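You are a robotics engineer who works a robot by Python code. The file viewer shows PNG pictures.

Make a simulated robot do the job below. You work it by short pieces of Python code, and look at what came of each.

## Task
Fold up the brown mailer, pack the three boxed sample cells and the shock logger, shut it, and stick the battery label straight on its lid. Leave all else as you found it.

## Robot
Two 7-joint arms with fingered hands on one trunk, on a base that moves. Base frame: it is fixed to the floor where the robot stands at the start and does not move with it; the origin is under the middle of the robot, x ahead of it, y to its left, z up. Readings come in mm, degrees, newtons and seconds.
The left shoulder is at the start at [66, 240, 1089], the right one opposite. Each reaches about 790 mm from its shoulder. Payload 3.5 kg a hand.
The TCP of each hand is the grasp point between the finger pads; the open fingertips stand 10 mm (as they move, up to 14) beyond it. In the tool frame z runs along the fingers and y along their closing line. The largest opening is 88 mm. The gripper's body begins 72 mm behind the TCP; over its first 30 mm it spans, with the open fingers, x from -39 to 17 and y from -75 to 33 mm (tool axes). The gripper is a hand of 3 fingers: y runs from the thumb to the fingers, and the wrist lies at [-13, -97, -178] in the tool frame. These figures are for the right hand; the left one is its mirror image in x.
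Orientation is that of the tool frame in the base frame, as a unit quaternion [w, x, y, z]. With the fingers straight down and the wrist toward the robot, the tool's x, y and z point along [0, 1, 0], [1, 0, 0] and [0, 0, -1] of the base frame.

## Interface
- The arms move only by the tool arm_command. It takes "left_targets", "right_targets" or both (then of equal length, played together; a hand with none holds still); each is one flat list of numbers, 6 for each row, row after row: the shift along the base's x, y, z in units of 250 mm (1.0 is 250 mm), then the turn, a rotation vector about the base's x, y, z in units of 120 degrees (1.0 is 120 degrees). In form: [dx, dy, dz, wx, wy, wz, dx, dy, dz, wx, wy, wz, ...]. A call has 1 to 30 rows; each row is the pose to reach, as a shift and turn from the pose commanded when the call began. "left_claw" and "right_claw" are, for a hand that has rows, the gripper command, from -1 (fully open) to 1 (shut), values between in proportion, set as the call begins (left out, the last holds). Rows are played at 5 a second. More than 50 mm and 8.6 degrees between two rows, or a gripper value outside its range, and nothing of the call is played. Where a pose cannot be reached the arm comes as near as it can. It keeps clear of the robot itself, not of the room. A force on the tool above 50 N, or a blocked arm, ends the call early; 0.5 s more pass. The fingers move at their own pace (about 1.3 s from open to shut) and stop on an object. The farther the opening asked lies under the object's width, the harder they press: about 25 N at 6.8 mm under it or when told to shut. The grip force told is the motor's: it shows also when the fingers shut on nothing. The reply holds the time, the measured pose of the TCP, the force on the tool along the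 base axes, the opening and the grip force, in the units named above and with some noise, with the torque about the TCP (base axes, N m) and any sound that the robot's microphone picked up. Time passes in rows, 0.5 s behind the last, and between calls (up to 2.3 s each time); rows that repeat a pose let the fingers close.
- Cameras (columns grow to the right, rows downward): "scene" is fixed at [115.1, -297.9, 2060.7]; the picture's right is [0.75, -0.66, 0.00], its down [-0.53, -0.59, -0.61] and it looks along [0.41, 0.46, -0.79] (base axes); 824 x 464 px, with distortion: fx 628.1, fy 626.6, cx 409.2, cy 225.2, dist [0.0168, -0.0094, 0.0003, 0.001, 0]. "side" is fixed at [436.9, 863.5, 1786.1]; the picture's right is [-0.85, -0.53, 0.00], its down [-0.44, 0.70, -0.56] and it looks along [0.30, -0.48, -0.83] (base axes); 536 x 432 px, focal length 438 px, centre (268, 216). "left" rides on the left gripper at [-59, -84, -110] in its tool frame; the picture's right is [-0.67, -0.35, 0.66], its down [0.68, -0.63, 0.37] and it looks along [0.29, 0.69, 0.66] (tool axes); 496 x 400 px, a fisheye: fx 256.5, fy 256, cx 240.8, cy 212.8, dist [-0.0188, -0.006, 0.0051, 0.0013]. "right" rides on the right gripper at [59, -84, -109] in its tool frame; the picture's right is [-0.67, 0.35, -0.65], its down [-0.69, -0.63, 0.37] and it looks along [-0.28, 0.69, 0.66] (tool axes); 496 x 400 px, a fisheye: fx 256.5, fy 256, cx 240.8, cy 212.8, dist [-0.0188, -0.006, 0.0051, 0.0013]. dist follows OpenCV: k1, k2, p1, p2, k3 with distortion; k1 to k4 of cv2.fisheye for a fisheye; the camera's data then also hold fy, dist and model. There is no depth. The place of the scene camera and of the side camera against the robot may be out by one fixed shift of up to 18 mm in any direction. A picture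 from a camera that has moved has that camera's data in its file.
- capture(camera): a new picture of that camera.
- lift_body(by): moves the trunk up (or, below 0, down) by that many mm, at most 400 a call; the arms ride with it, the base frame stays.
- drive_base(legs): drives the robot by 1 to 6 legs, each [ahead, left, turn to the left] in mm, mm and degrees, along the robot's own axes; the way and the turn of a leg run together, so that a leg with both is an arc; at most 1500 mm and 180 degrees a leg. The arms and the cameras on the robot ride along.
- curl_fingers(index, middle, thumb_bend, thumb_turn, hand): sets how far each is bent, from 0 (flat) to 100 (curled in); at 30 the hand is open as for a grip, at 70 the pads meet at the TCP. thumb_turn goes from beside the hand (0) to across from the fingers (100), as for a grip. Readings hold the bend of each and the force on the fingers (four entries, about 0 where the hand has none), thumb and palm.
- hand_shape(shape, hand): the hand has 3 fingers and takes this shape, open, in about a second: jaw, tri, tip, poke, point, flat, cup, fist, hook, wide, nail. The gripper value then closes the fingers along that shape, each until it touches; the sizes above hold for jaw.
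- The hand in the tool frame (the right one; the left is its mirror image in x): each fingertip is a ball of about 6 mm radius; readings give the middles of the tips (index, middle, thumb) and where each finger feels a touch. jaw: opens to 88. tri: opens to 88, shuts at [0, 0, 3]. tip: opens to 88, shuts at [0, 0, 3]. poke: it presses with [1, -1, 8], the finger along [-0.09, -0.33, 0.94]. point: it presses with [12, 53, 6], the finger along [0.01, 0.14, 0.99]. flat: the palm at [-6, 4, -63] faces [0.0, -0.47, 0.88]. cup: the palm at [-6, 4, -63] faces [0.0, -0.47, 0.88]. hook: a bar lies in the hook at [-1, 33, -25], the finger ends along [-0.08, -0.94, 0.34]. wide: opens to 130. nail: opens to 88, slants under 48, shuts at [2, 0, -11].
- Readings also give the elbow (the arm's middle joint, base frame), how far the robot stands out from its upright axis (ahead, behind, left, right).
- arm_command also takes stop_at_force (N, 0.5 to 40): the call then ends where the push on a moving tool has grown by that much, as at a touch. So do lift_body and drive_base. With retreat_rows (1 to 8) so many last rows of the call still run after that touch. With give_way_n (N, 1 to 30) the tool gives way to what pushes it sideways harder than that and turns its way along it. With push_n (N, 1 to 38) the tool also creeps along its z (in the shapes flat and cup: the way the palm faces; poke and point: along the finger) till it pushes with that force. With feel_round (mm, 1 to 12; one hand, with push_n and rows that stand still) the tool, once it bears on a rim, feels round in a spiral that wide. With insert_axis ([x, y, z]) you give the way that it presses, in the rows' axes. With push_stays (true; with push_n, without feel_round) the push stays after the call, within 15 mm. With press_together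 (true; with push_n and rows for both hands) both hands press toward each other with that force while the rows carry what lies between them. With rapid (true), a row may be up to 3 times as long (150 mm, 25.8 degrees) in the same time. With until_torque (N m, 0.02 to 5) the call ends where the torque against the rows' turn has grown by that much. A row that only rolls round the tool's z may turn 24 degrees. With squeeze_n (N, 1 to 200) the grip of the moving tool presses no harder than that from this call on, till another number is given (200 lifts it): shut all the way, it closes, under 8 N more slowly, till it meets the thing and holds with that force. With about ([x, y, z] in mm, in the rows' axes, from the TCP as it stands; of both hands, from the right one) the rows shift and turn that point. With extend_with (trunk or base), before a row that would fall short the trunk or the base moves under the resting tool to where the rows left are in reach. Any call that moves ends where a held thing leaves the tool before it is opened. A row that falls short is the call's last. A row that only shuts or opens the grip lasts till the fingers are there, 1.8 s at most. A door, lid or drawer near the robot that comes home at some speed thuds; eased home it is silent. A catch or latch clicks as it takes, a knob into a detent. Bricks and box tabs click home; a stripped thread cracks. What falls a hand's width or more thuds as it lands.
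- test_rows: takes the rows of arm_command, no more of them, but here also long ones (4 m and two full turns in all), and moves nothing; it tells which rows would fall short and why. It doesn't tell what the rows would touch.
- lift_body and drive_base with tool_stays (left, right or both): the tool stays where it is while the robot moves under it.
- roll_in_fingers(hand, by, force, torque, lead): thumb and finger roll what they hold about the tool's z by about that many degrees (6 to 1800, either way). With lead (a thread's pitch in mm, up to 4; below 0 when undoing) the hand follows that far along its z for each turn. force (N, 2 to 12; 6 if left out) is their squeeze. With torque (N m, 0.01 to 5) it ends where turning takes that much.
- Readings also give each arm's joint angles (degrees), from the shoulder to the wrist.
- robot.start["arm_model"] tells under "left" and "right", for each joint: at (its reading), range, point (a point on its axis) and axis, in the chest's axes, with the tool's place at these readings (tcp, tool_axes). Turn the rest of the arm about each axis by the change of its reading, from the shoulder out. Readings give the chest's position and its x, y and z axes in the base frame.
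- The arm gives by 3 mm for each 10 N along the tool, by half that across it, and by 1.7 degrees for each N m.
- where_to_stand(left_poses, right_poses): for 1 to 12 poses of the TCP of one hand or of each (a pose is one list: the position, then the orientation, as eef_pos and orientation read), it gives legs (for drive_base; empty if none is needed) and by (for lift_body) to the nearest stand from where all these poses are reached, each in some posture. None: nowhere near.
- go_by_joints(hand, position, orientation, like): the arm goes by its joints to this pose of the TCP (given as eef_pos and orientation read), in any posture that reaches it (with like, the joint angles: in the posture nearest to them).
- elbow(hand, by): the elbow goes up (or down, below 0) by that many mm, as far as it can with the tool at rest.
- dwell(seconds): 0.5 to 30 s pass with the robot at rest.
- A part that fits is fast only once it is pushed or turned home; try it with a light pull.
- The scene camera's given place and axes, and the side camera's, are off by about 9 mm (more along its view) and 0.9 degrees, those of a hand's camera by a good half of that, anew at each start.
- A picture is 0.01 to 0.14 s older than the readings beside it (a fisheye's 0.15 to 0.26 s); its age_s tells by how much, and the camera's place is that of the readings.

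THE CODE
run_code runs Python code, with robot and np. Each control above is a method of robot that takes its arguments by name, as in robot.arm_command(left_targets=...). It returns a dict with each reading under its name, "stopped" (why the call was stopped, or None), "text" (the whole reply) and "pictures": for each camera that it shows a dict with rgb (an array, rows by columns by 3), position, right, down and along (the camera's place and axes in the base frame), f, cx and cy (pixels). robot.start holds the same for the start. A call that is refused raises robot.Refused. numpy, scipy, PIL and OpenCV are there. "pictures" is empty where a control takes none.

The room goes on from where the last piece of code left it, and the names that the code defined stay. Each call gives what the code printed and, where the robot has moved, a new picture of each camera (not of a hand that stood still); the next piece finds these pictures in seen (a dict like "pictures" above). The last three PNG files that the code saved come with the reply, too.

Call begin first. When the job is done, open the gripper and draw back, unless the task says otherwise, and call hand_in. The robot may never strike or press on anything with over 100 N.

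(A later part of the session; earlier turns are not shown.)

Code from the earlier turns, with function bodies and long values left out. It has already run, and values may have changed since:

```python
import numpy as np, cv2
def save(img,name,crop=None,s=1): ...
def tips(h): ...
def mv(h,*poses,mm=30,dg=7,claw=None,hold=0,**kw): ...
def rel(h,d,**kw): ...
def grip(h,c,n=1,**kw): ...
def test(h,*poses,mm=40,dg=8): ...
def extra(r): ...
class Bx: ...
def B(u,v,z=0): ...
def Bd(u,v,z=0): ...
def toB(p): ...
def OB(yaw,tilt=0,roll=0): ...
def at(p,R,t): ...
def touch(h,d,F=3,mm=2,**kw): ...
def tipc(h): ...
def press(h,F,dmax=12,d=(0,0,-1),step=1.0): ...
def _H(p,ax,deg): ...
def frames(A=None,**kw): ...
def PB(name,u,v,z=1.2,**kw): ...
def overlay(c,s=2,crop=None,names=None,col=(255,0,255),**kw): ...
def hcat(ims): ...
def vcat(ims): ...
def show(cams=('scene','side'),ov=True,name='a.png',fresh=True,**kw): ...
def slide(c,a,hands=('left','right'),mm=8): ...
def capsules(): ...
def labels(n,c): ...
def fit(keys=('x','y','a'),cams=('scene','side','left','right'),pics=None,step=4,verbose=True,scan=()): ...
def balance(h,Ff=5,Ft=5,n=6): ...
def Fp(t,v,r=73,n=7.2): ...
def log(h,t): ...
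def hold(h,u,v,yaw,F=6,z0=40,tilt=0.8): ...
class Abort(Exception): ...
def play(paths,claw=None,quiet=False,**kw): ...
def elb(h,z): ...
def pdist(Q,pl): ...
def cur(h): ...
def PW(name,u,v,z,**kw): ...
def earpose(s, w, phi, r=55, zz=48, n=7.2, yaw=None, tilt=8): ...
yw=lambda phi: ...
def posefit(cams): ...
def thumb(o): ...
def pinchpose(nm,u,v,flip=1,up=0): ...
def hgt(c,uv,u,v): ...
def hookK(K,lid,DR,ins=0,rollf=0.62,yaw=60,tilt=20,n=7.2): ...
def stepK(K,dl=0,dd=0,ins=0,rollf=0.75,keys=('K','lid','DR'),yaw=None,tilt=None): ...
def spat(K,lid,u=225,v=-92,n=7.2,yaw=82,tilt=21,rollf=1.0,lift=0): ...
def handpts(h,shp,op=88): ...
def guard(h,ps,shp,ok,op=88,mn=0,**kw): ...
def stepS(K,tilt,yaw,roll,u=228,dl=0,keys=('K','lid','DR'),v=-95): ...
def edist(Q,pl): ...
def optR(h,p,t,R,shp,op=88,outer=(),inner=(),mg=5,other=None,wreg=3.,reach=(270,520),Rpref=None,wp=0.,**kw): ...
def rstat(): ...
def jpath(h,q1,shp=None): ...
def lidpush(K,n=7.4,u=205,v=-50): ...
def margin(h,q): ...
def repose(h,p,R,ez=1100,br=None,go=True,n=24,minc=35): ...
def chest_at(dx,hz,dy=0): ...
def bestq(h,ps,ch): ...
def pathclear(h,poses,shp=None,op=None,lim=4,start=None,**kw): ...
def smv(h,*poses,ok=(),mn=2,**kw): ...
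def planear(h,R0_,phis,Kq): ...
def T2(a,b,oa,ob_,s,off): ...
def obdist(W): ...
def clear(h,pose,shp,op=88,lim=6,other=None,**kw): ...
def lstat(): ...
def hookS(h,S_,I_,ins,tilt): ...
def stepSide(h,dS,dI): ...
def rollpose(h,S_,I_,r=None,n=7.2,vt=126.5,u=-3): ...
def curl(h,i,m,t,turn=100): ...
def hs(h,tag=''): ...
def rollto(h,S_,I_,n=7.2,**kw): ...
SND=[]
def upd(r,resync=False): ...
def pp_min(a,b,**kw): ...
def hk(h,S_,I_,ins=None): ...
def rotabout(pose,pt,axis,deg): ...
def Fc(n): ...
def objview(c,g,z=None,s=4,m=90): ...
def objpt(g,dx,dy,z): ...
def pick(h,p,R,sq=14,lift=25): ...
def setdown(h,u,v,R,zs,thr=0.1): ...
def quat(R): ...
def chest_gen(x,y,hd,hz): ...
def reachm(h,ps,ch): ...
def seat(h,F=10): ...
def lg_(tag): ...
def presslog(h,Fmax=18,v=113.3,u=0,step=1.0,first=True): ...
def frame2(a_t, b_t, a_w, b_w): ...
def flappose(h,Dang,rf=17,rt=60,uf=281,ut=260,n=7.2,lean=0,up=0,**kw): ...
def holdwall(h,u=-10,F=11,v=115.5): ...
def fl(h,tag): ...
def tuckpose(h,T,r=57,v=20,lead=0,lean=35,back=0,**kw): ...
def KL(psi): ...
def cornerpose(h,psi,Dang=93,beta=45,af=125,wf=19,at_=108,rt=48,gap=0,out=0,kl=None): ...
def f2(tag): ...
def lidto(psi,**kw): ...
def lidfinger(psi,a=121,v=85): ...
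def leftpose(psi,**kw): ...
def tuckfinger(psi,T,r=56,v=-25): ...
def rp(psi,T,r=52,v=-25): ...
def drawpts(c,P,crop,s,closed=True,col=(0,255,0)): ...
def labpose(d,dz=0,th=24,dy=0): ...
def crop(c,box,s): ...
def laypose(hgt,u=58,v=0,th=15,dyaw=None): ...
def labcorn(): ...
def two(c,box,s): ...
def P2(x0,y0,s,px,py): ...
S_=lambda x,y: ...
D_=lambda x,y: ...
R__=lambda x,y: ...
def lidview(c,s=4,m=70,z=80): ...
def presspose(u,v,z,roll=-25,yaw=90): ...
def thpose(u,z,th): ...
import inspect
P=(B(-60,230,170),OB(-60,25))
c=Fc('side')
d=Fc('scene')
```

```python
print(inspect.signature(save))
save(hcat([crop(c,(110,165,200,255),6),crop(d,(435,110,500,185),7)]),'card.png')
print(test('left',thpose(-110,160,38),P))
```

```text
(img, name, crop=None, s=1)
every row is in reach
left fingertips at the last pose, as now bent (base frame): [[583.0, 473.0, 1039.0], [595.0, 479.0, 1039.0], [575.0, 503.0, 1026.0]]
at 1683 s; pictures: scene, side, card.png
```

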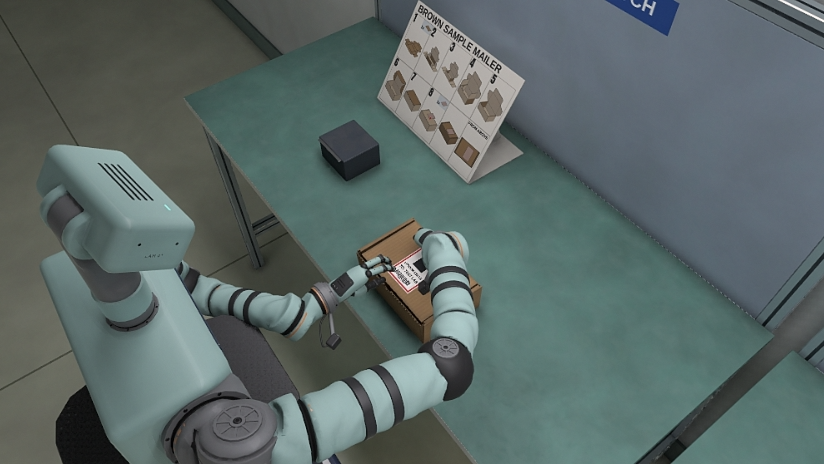

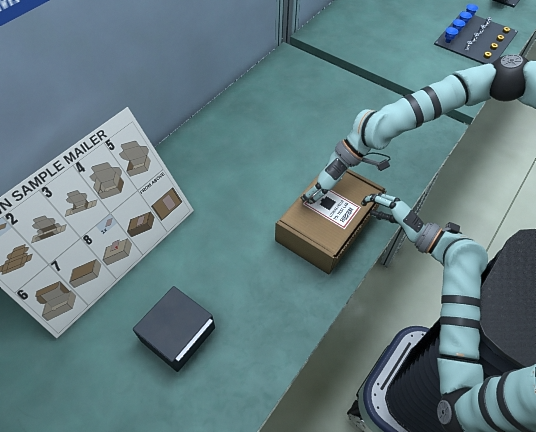

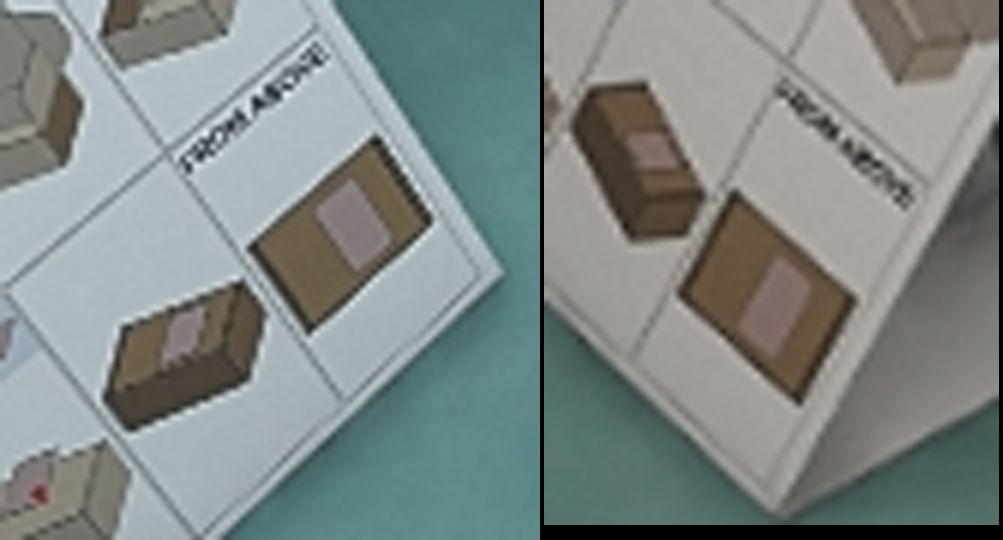

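```python
mv('left',thpose(-110,160,38),P)
import cv2
def rect(c,pts,W=460,H=320,m=80):
    src=np.float32(pts); dst=np.float32([[m,m],[m+W,m],[m+W,m+H],[m,m+H]])
    M=cv2.getPerspectiveTransform(src,dst)
    return M
def getrgb(c):
    return c['rgb'] if isinstance(c,dict) else c.rgb
ims=[]
for name,box,s,pts in (('side',(110,165),6,[(248,243),(378,138),(433,218),(308,335)]),('scene',(435,110),7,[(735-544,190),(857-544,297),(802-544,405),(678-544,292)])):
    acc=np.mean([np.asarray(robot.capture(camera=name)['pictures'][name]['rgb'],float) for i in range(4)],0).astype(np.uint8)
    p=[(box[0]+(x+.5)/s-.5,box[1]+(y+.5)/s-.5) for x,y in pts]
    M=rect(None,p)
    ims.append(cv2.warpPerspective(acc,M,(620,480),flags=cv2.INTER_CUBIC))
from PIL import Image
Image.fromarray(np.hstack(ims)).save('card.png')
```

```text
at 1686 s; pictures: scene, left, side, card.png
```

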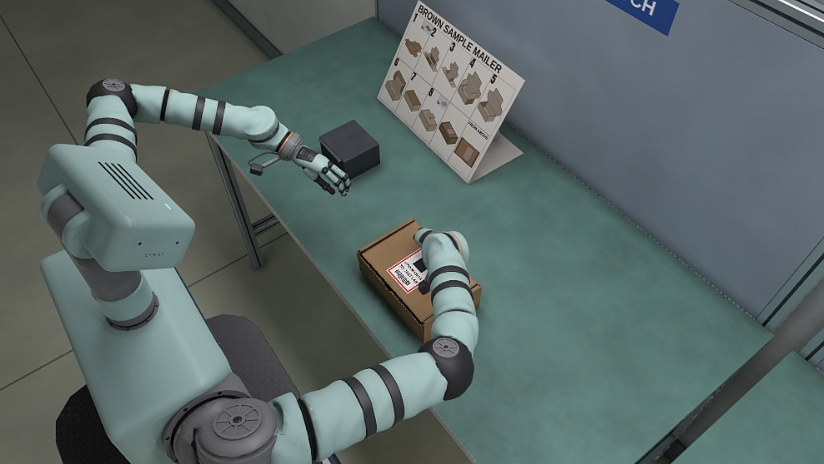

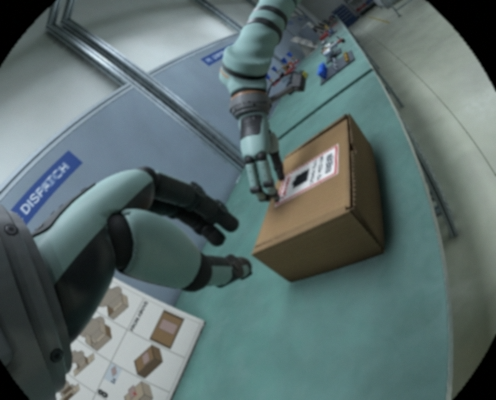

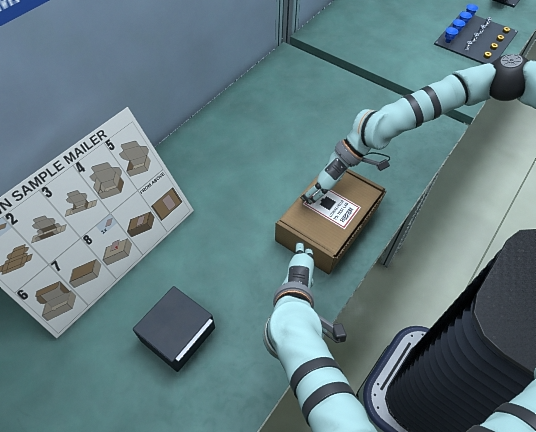

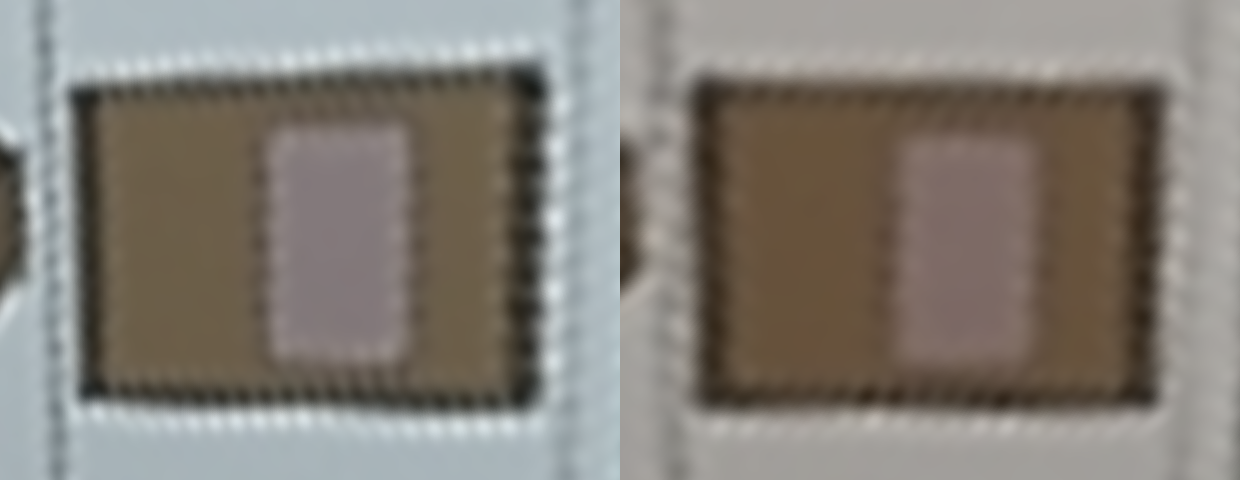

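```python
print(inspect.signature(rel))
v0=[lidview(Fc(n)) for n in ('side','scene','left','right')]
f2('before')
p,R=None,None
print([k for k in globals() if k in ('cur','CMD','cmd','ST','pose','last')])
print(type(v0[0]), getattr(v0[0],'shape',None), getattr(v0[0],'size',None))
save(vcat([hcat(v0[:2]),hcat(v0[2:])]),'lv.png')
```

```text
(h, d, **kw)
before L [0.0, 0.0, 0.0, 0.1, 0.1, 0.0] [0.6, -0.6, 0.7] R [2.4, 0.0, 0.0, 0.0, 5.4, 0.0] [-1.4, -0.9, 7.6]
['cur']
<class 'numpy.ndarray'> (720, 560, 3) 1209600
at 1686 s; pictures: lv.png
```

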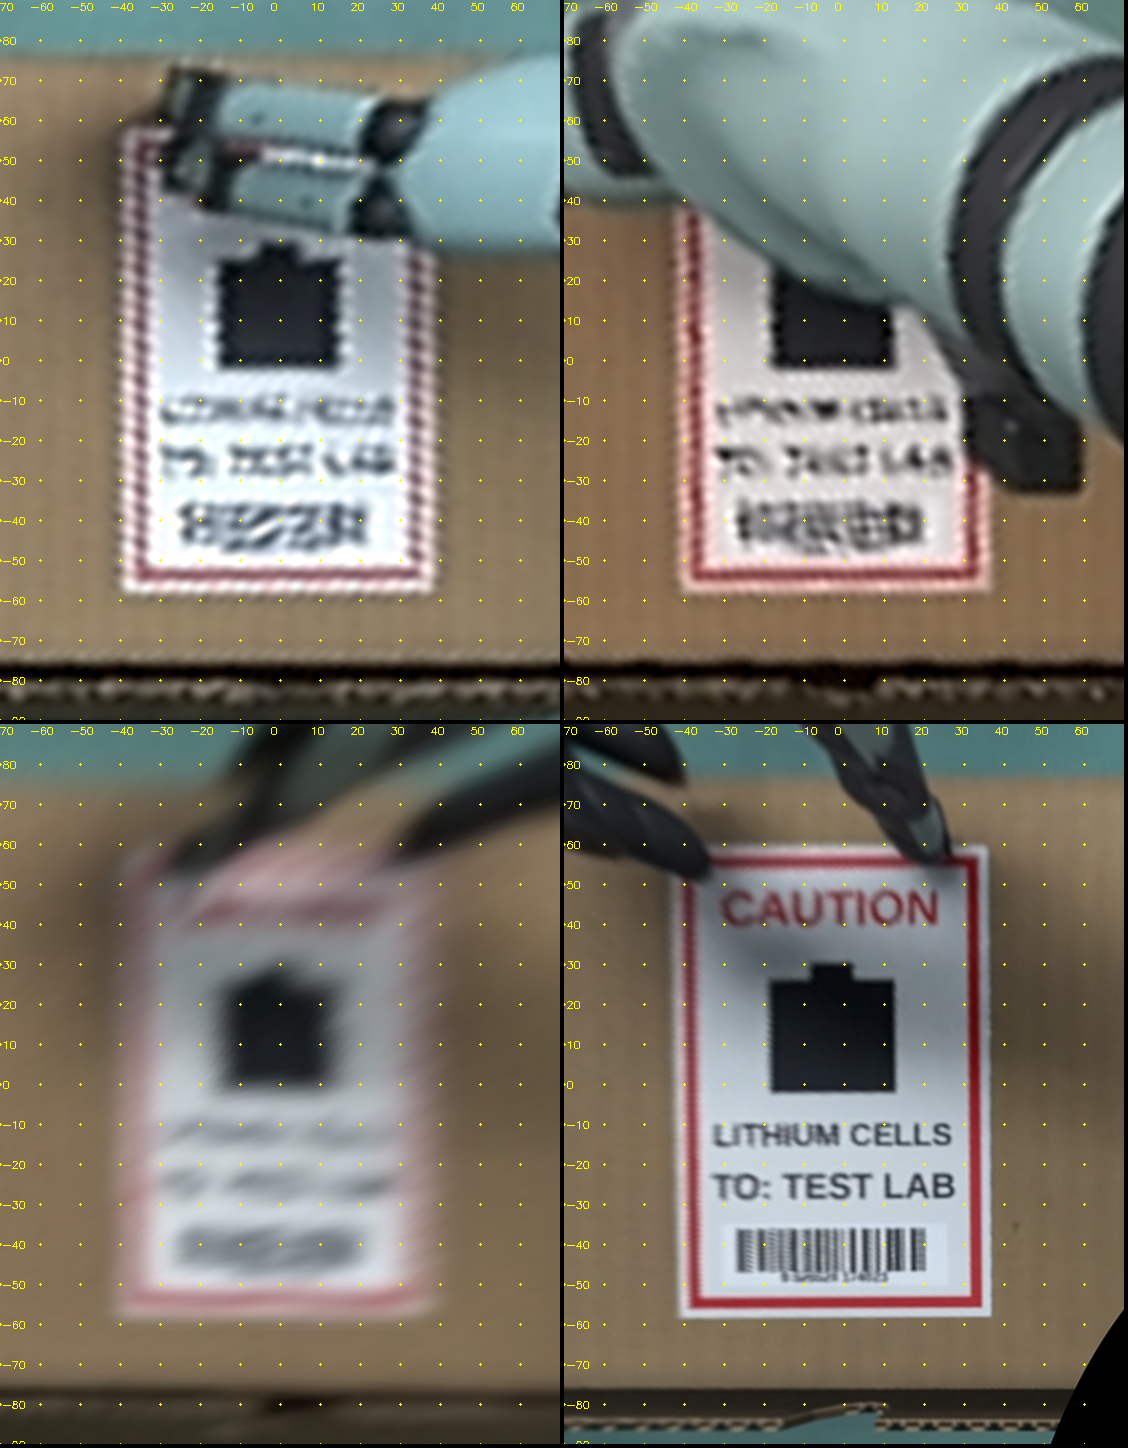

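```python
for i in range(4):
    rel('right',Bd(0,-1.2,0),hold=2,quiet=True)
    f2('drag%d'%i)
v1=[lidview(Fc(n)) for n in ('side','right')]
save(vcat([hcat([v0[0],v0[3]]),hcat(v1)]),'lv.png')
```

```text
drag0 L [0.1, 0.1, 0.0, 0.0, 0.0, 0.1] [0.0, 0.1, -0.2] R [3.1, 0.1, 0.1, 0.0, 3.1, 0.1] [0.2, -0.8, 6.2]
drag1 L [0.0, 0.0, 0.1, 0.0, 0.0, 0.0] [-0.1, 0.0, -0.1] R [3.5, 0.0, 0.0, 0.1, 2.8, 0.0] [0.6, 1.0, 6.3]
drag2 L [0.0, 0.0, 0.0, 0.1, 0.0, 0.0] [0.3, -0.4, 0.3] R [1.3, 0.1, 0.1, 0.0, 4.3, 0.0] [0.1, 2.2, 6.1]
drag3 L [0.1, 0.0, 0.0, 0.1, 0.0, 0.0] [-0.2, 0.3, -0.2] R [0.4, 0.0, 0.0, 0.1, 6.1, 0.1] [-1.1, 1.9, 6.5]
at 1690 s; pictures: scene, right, side, lv.png
```

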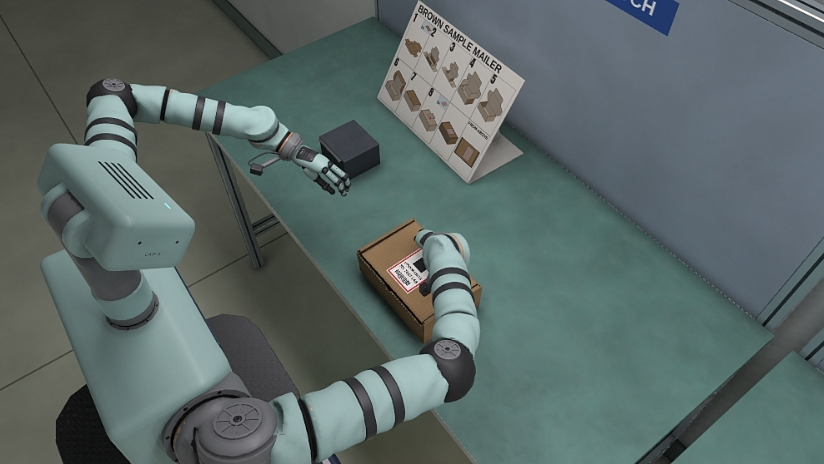

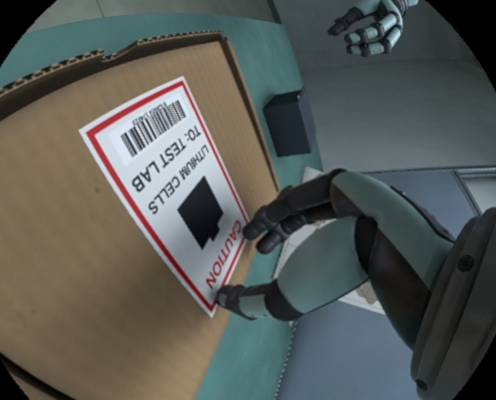

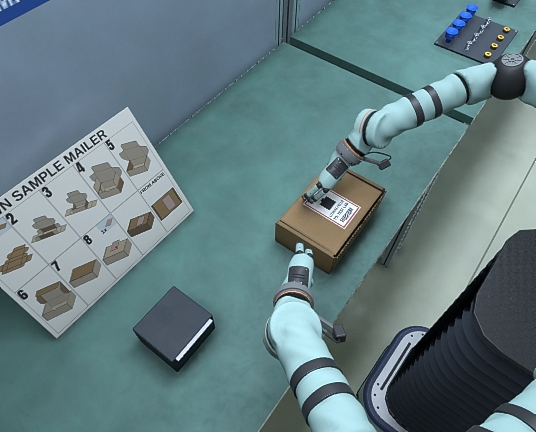

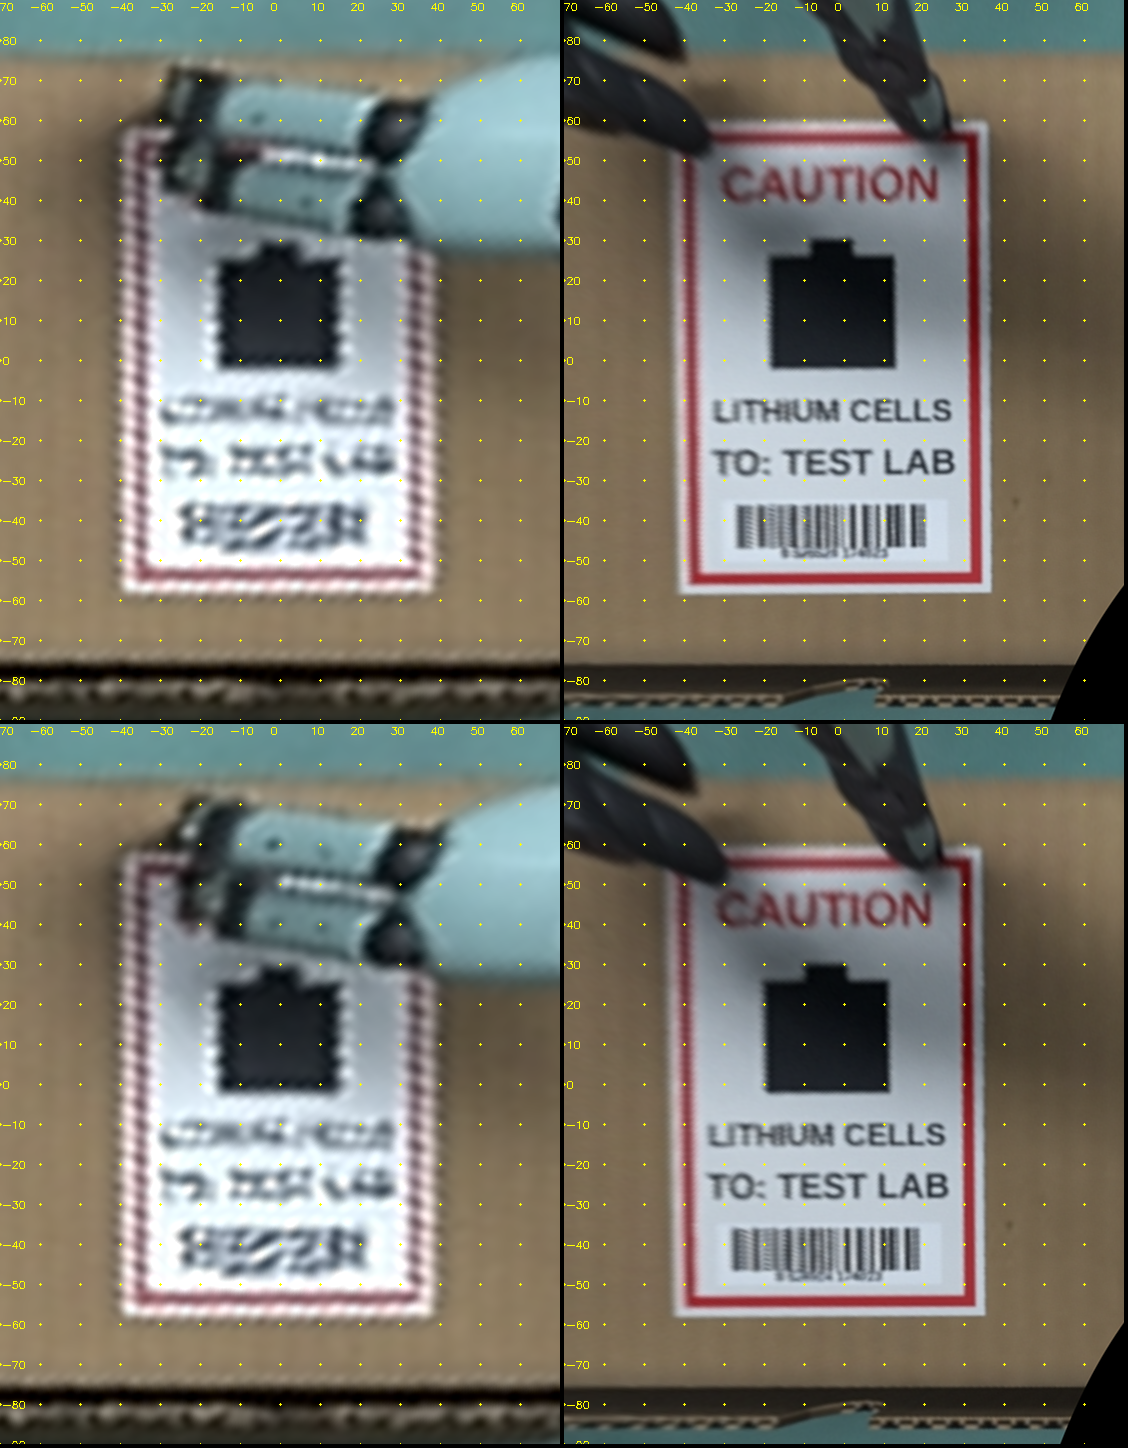

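```python
for i in range(4):
    rel('right',Bd(0,-1.2,0),hold=2,quiet=True)
    f2('drag%d'%i)
v2=[lidview(Fc(n)) for n in ('side','right')]
save(vcat([hcat(v1),hcat(v2)]),'lv.png')
```

```text
drag0 L [0.0, 0.1, 0.0, 0.0, 0.0, 0.0] [-0.2, 0.8, 0.1] R [4.7, 0.0, 0.0, 0.0, 2.6, 0.1] [0.9, 1.3, 6.9]
drag1 L [0.0, 0.1, 0.1, 0.1, 0.0, 0.0] [0.3, -0.7, 0.1] R [2.4, 0.0, 0.1, 0.0, 4.4, 0.0] [-0.4, 0.7, 6.8]
drag2 L [0.0, 0.0, 0.1, 0.0, 0.0, 0.0] [-1.1, 0.2, -1.1] R [3.1, 0.0, 0.0, 0.0, 3.8, 0.0] [0.9, -0.8, 7.7]
drag3 L [0.0, 0.0, 0.0, 0.1, 0.1, 0.0] [0.5, -0.2, 0.0] R [0.5, 0.0, 0.0, 0.0, 5.4, 0.0] [0.0, 0.0, 6.0]
at 1694 s; pictures: scene, right, side, lv.png
```

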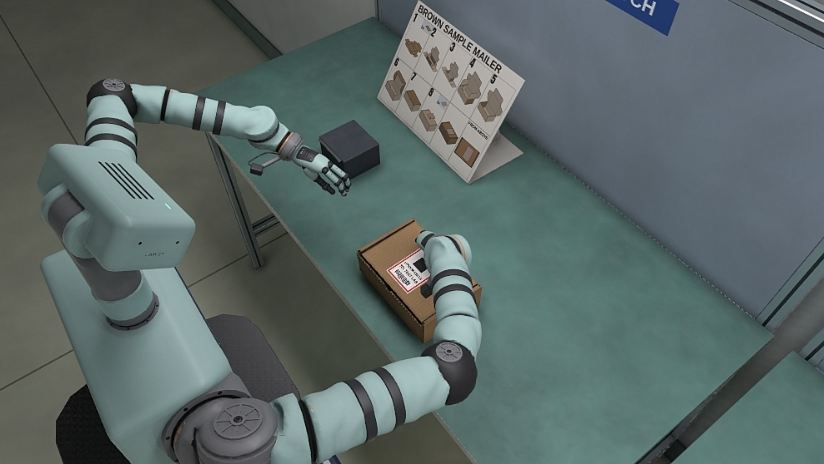

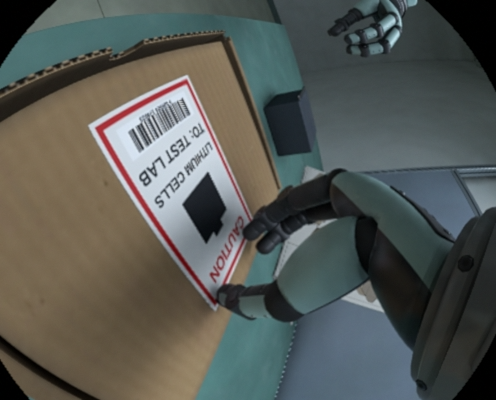

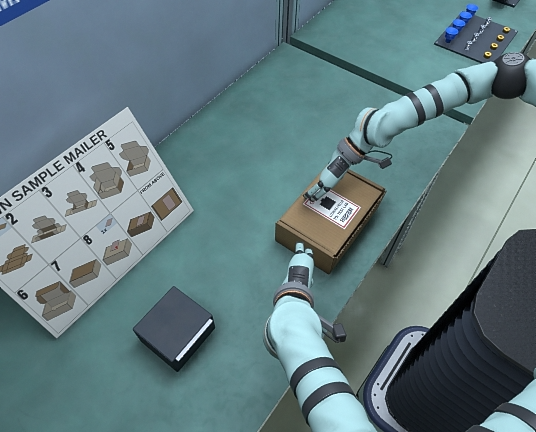

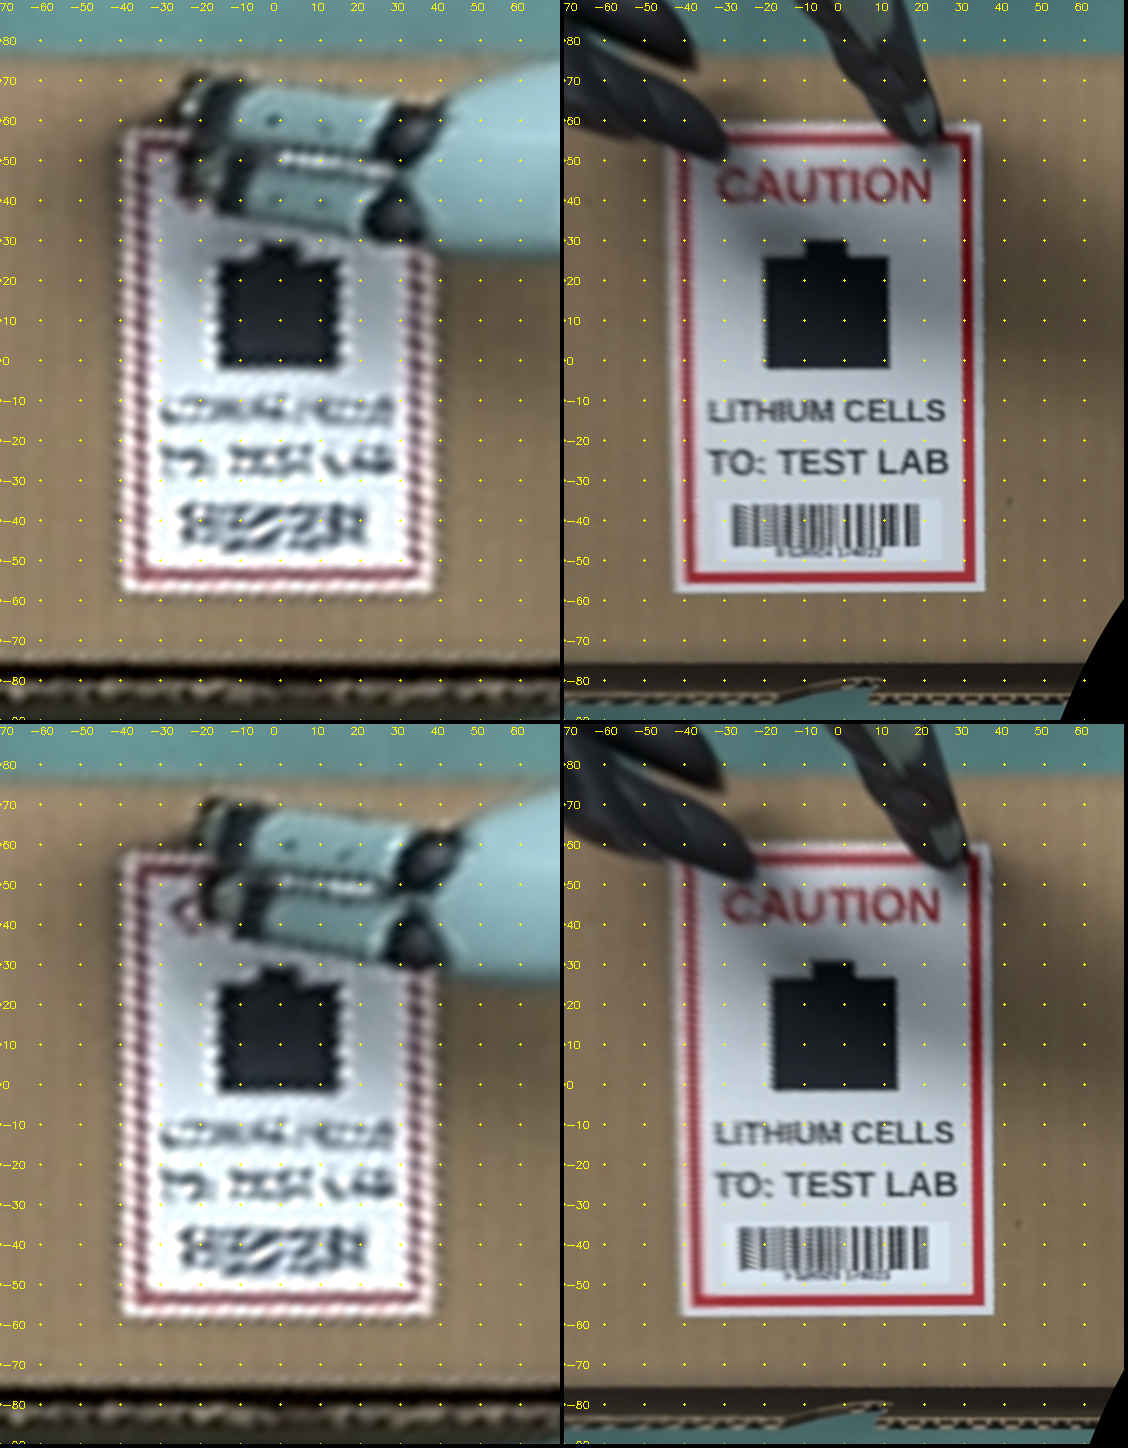

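```python
rel('right',Bd(0,0,14),quiet=True)
print(test('right',presspose(25,0,95),presspose(0,0,95),presspose(-25,0,95),presspose(-48,0,95)))
for u in (25,0):
    mv('right',presspose(u,0,95),quiet=True)
    mv('right',presspose(u,0,86),hold=1,quiet=True)
    r=press('right',10,dmax=14)
    robot.dwell(seconds=1.5); 
    f2('press u=%d'%u)
    print([np.round(toB(t),1) for t in tips('right')] if True else '')
    mv('right',presspose(u,0,95),quiet=True)
print(SND[-3:])
save(hcat([lidview(Fc(n)) for n in ('side','right')]),'lv.png')
```

```text
every row is in reach
right fingertips at the last pose, as now bent (base frame): [[569.0, 296.0, 959.0], [581.0, 294.0, 965.0], [568.0, 246.0, 959.0]]
press u=25 L [0.1, 0.0, 0.0, 0.1, 0.0, 0.1] [0.2, -0.5, 0.0] R [7.4, 0.1, 0.0, 0.0, 2.9, 0.0] [-0.1, -0.5, 9.3]
[array([21.8, 22.9, 90. ]), array([34. , 23.3, 96.5]), array([ 26.8, -24.7,  90.4])]
press u=0 L [0.0, 0.0, 0.0, 0.1, 0.1, 0.1] [-0.4, 0.6, -0.7] R [4.1, 0.0, 0.1, 0.0, 4.8, 0.2] [0.3, -2.2, 8.9]
[array([-2. , 23.1, 89.6]), array([10.2, 22.7, 96.3]), array([  2.3, -24.9,  89.8])]
[(1307.1, 'heard: click, click'), (1319.0, 'heard: click, click'), (1326.2, 'heard: click, click')]
at 1706 s; pictures: scene, right, side, lv.png
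```

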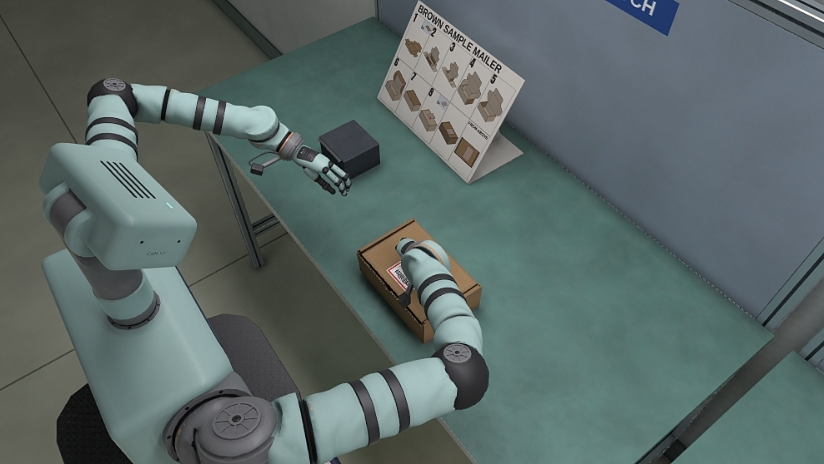

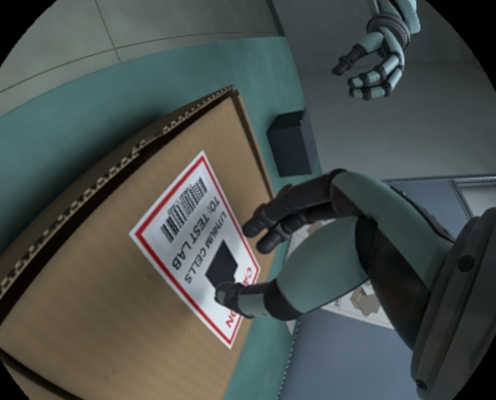

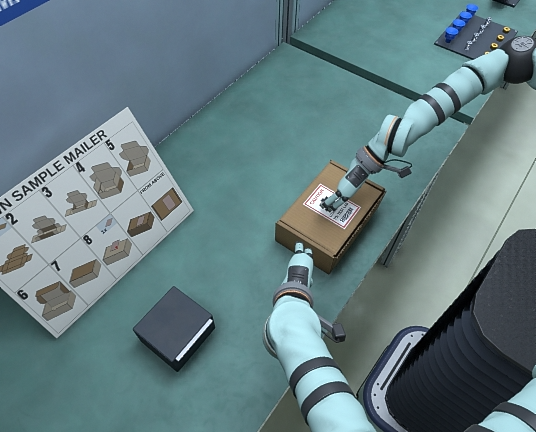

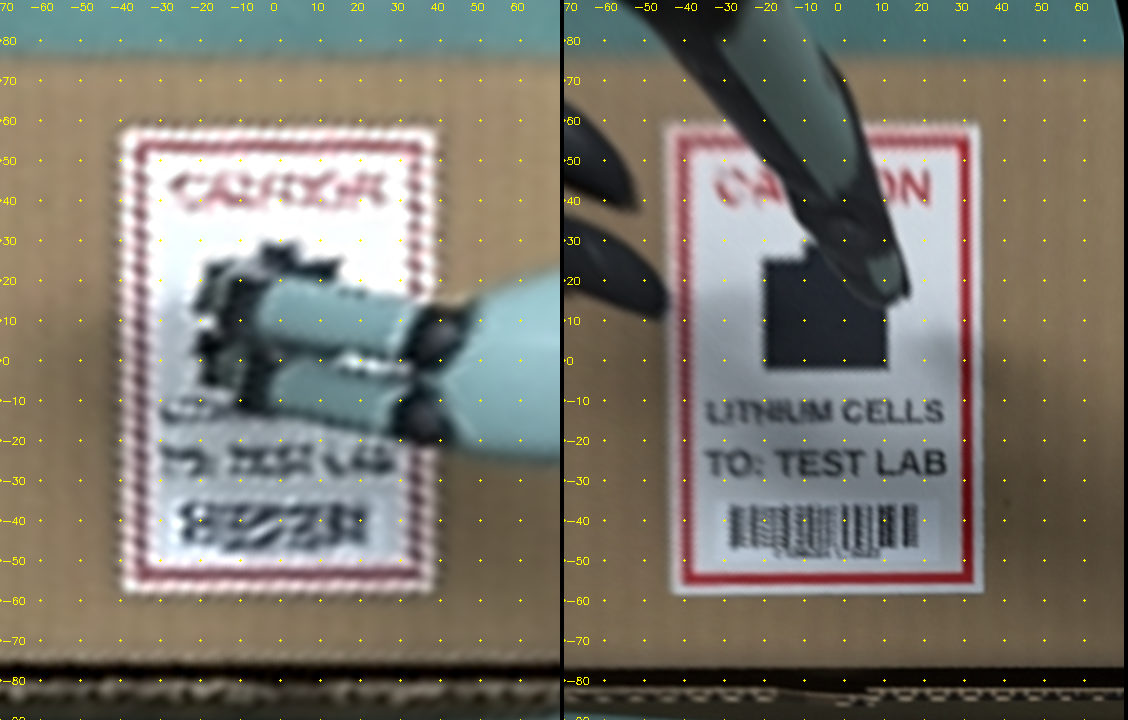

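```python
for u,v in ((-25,0),(-48,0),(0,-22)):
    mv('right',presspose(u,v,95),quiet=True)
    mv('right',presspose(u,v,85),hold=1,quiet=True)
    r=press('right',10,dmax=14)
    robot.dwell(seconds=1.5); 
    f2('press u=%d'%u)
    print([np.round(toB(t),1) for t in tips('right')])
    mv('right',presspose(u,v,97),quiet=True)
print(SND[-3:])
mv('right',presspose(0,-40,140),quiet=True)
save(hcat([lidview(Fc(n)) for n in ('side','right')]),'lv.png')
```

```text
press u=-25 L [0.1, 0.0, 0.0, 0.0, 0.1, 0.0] [0.2, -0.7, 0.2] R [3.7, 0.0, 0.0, 0.0, 8.0, 0.0] [-0.9, -0.6, 11.2]
[array([-26.9,  24.5,  87.9]), array([-15.1,  23.7,  94.8]), array([-22.1, -25.1,  88.8])]
press u=-48 L [0.1, 0.0, 0.0, 0.0, 0.1, 0.0] [-1.2, 0.0, -0.2] R [6.3, 0.0, 0.1, 0.0, 2.3, 0.1] [1.2, -0.8, 9.6]
[array([-50.5,  22.9,  87.1]), array([-38.2,  23.8,  93.8]), array([-46.3, -24.7,  88.7])]
press u=0 L [0.1, 0.0, 0.0, 0.0, 0.0, 0.0] [-0.3, 0.4, 0.8] R [4.5, 0.0, 0.0, 0.0, 5.5, 0.0] [-1.1, 0.2, 9.8]
[array([-3.4,  1.2, 87.4]), array([ 8.7,  0.4, 94.6]), array([  0.5, -47.7,  88.3])]
[(1307.1, 'heard: click, click'), (1319.0, 'heard: click, click'), (1326.2, 'heard: click, click')]
at 1725 s; pictures: scene, right, side, lv.png
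```

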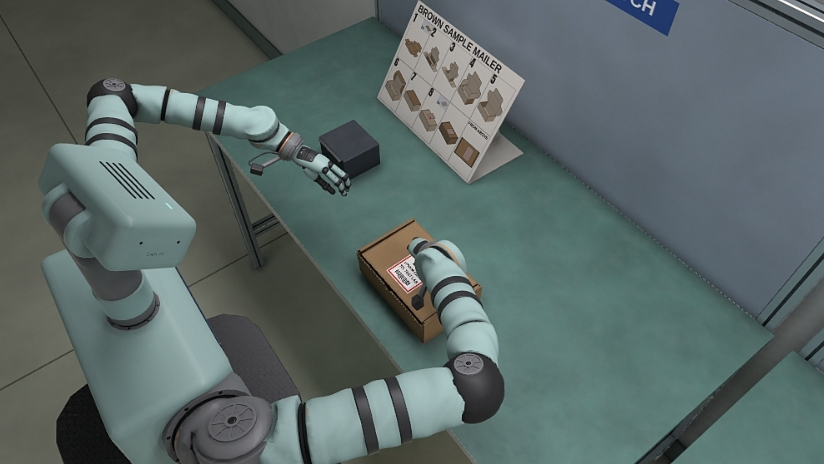

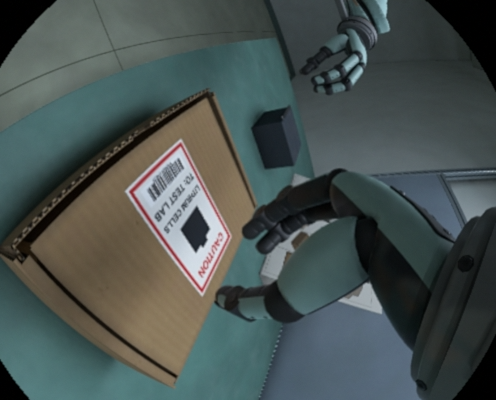

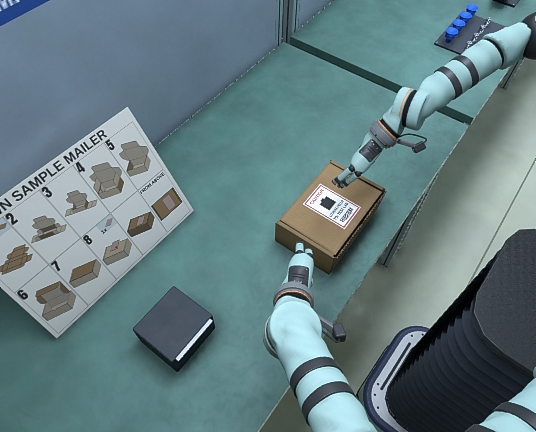

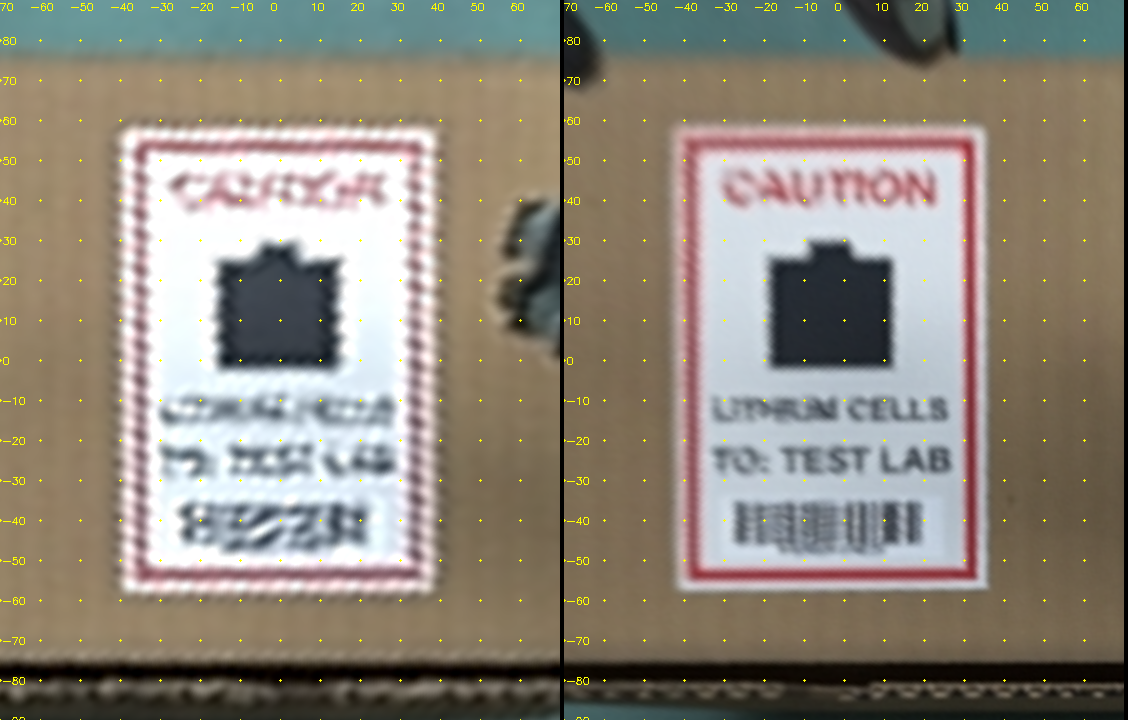

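```python
PR=presspose(-30,-230,230)
PL=(B(-90,270,230),OB(-60,25))
print(test('right',presspose(0,-80,200),PR)); print(test('left',PL))
mv('right',presspose(0,-80,200),PR,quiet=True)
mv('left',PL,quiet=True)
grip('right',-1,2,squeeze_n=200)
grip('left',-1,2,squeeze_n=200)
r=robot.dwell(seconds=10)
print(r['text'][:1500])
cs={n:Fc(n) for n in ('scene','side','left','right')}
save(vcat([hcat([crop(cs['scene'],(345,205,495,355),4),crop(cs['side'],(260,140,410,290),4)])]),'fin.png')
save(hcat([lidview(cs['scene'],s=3,m=140),lidview(cs['side'],s=3,m=140)]),'lv.png')
```

```text
every row is in reach
right fingertips at the last pose, as now bent (base frame): [[568.0, 65.0, 1094.0], [580.0, 64.0, 1100.0], [567.0, 16.0, 1096.0]]
every row is in reach
left fingertips at the last pose, as now bent (base frame): [[557.0, 515.0, 1099.0], [569.0, 521.0, 1099.0], [548.0, 546.0, 1086.0]]
time: 1746.0
left_eef_pos: [548.2, 544.1, 1090.8]
left_orientation: [0.21, 0.952, 0.215, 0.047]
left_contact_force: [0.5, 0.9, 0.0]
left_mean force: [0.05, -0.01, -0.01]
left_torque: [0.04, -0.05, 0.02]
left_opening: 87.6
left_gripper_force: 0.1
left_shape: jaw
left_bend: [30.0, 30.0, 30.0, 97.0]
left_finger forces: [0.0, 0.1, 0.0, 0.1, 0.0, 0.1]
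left_fingertips: [[-4.7, 49.0, 2.1], [8.9, 50.9, 3.4], [-0.8, -50.2, 0.9]]
left_joint angles: [17.3, 96.2, -28.0, 110.8, 163.5, -39.8, -64.8]
left_elbow: [233.3, 810.7, 1287.1]
right_eef_pos: [568.0, 39.0, 1097.0]
right_orientation: [0.217, 0.047, 0.975, 0.011]
right_contact_force: [-0.2, -0.9, -0.2]
right_mean force: [0.06, -0.07, -0.04]
right_torque: [0.0, 0.01, 0.0]
right_opening: 82.0
right_gripper_force: 0.1
right_shape: jaw
right_bend: [30.0, 30.0, 34.0, 97.0]
right_finger forces: [0.1, 0.0, 0.0, 0.0, 0.1, 0.0]
right_fingertips: [[6.7, 49.2, 2.8], [-9.2, 49.3, 2.9], [0.5, -50.0, 0.8]]
right_joint angles: [78.9, 76.4, -78.3, 106.7, 126.8, -42.8, -53.7]
right_elbow: [259.2, -214.6, 1309.3]
trunk travel left (down, up): [-334.0, 121.0]
robot x, y, heading: [91.8, 281.1, -7.1]
stands out: [515.0, 261.0, 604.0, 549.0]
chest position: [80.1, 285.8, 1259.0]
chest axes: [[0.9921, -0.1177, -0.0422], [0.1178, 0.993, -0.0005], [0.042, -0.0045, 0.9991]]
at 1746 s; pictures: scene, right, left, side, fin.png, lv.png
```

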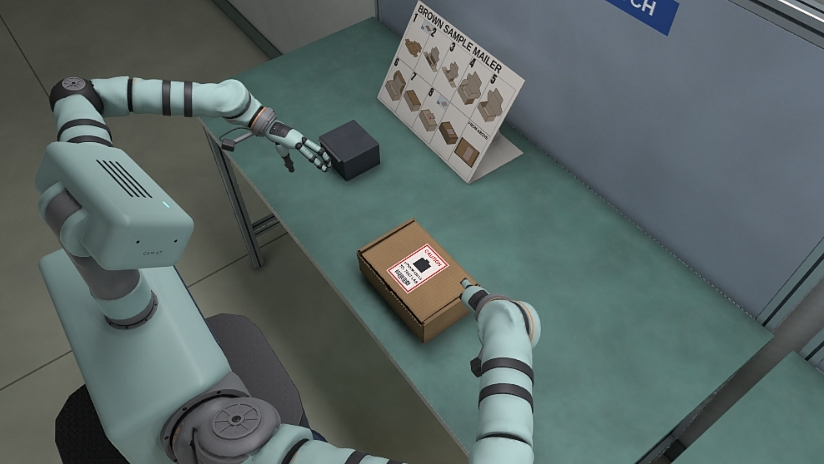

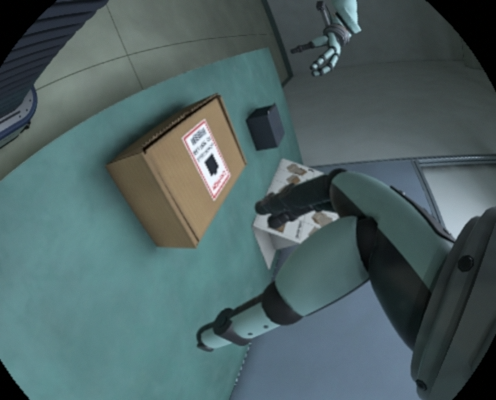

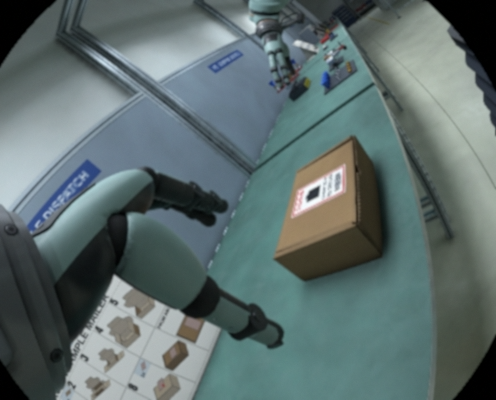

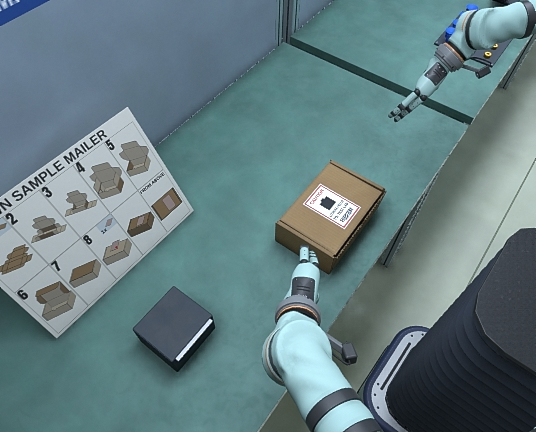

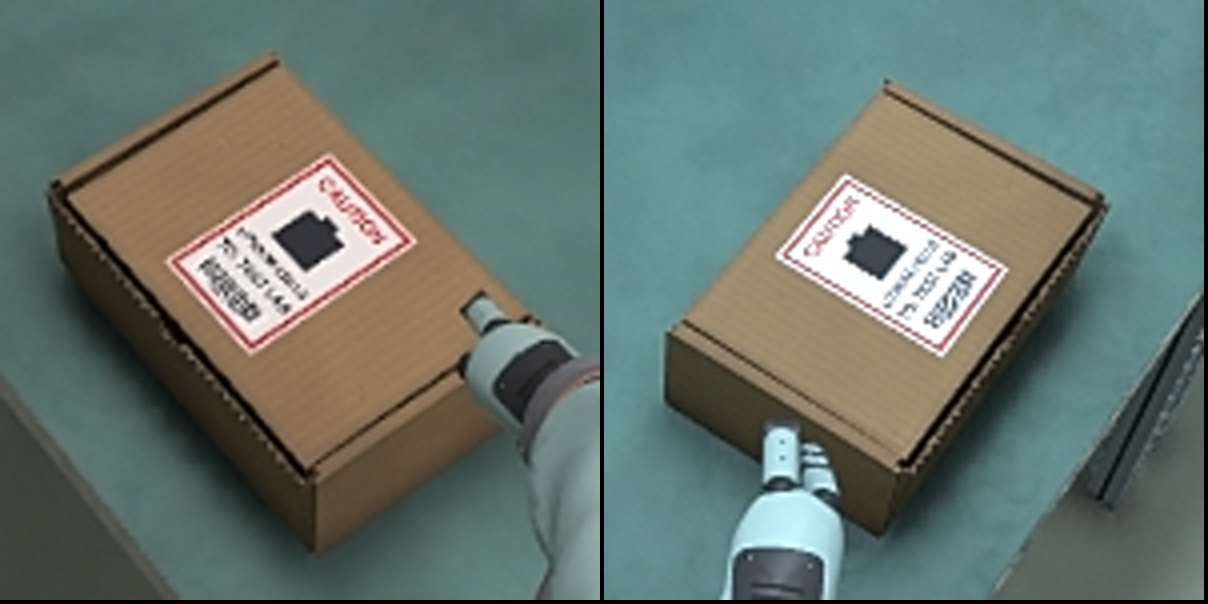

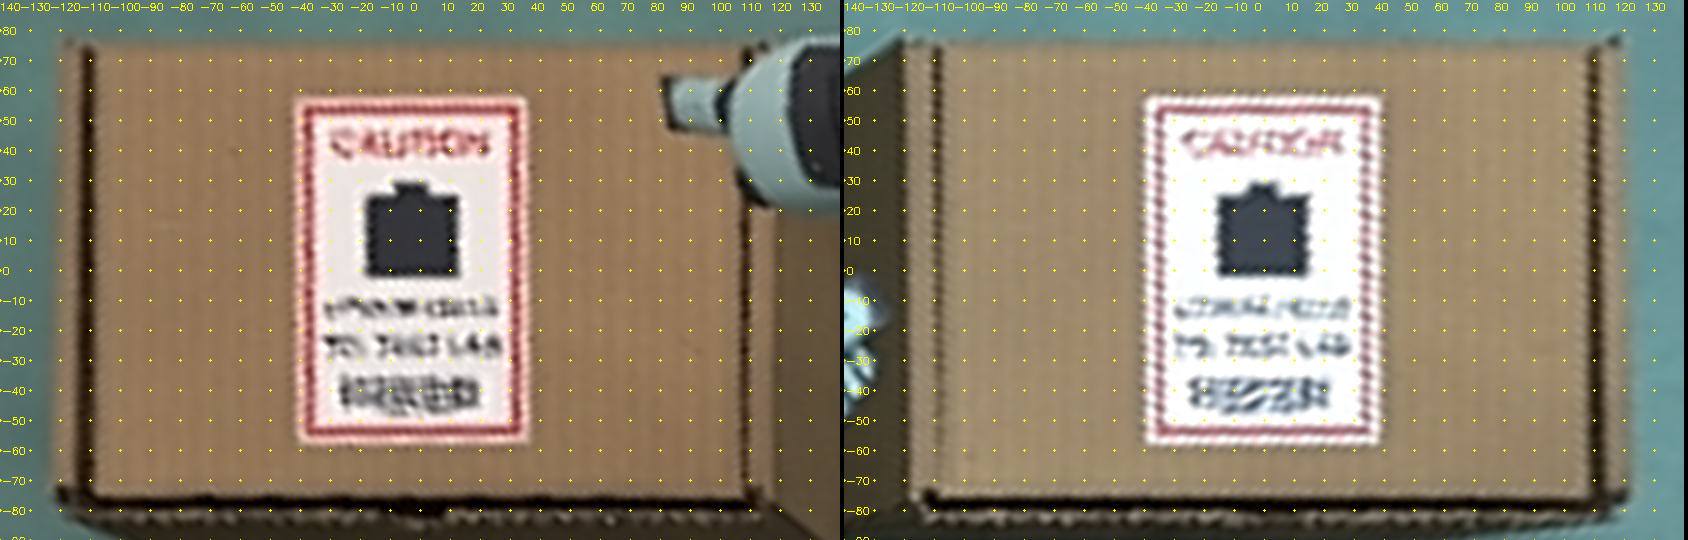

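Request:
hand_in()

```text
Handed in.
```

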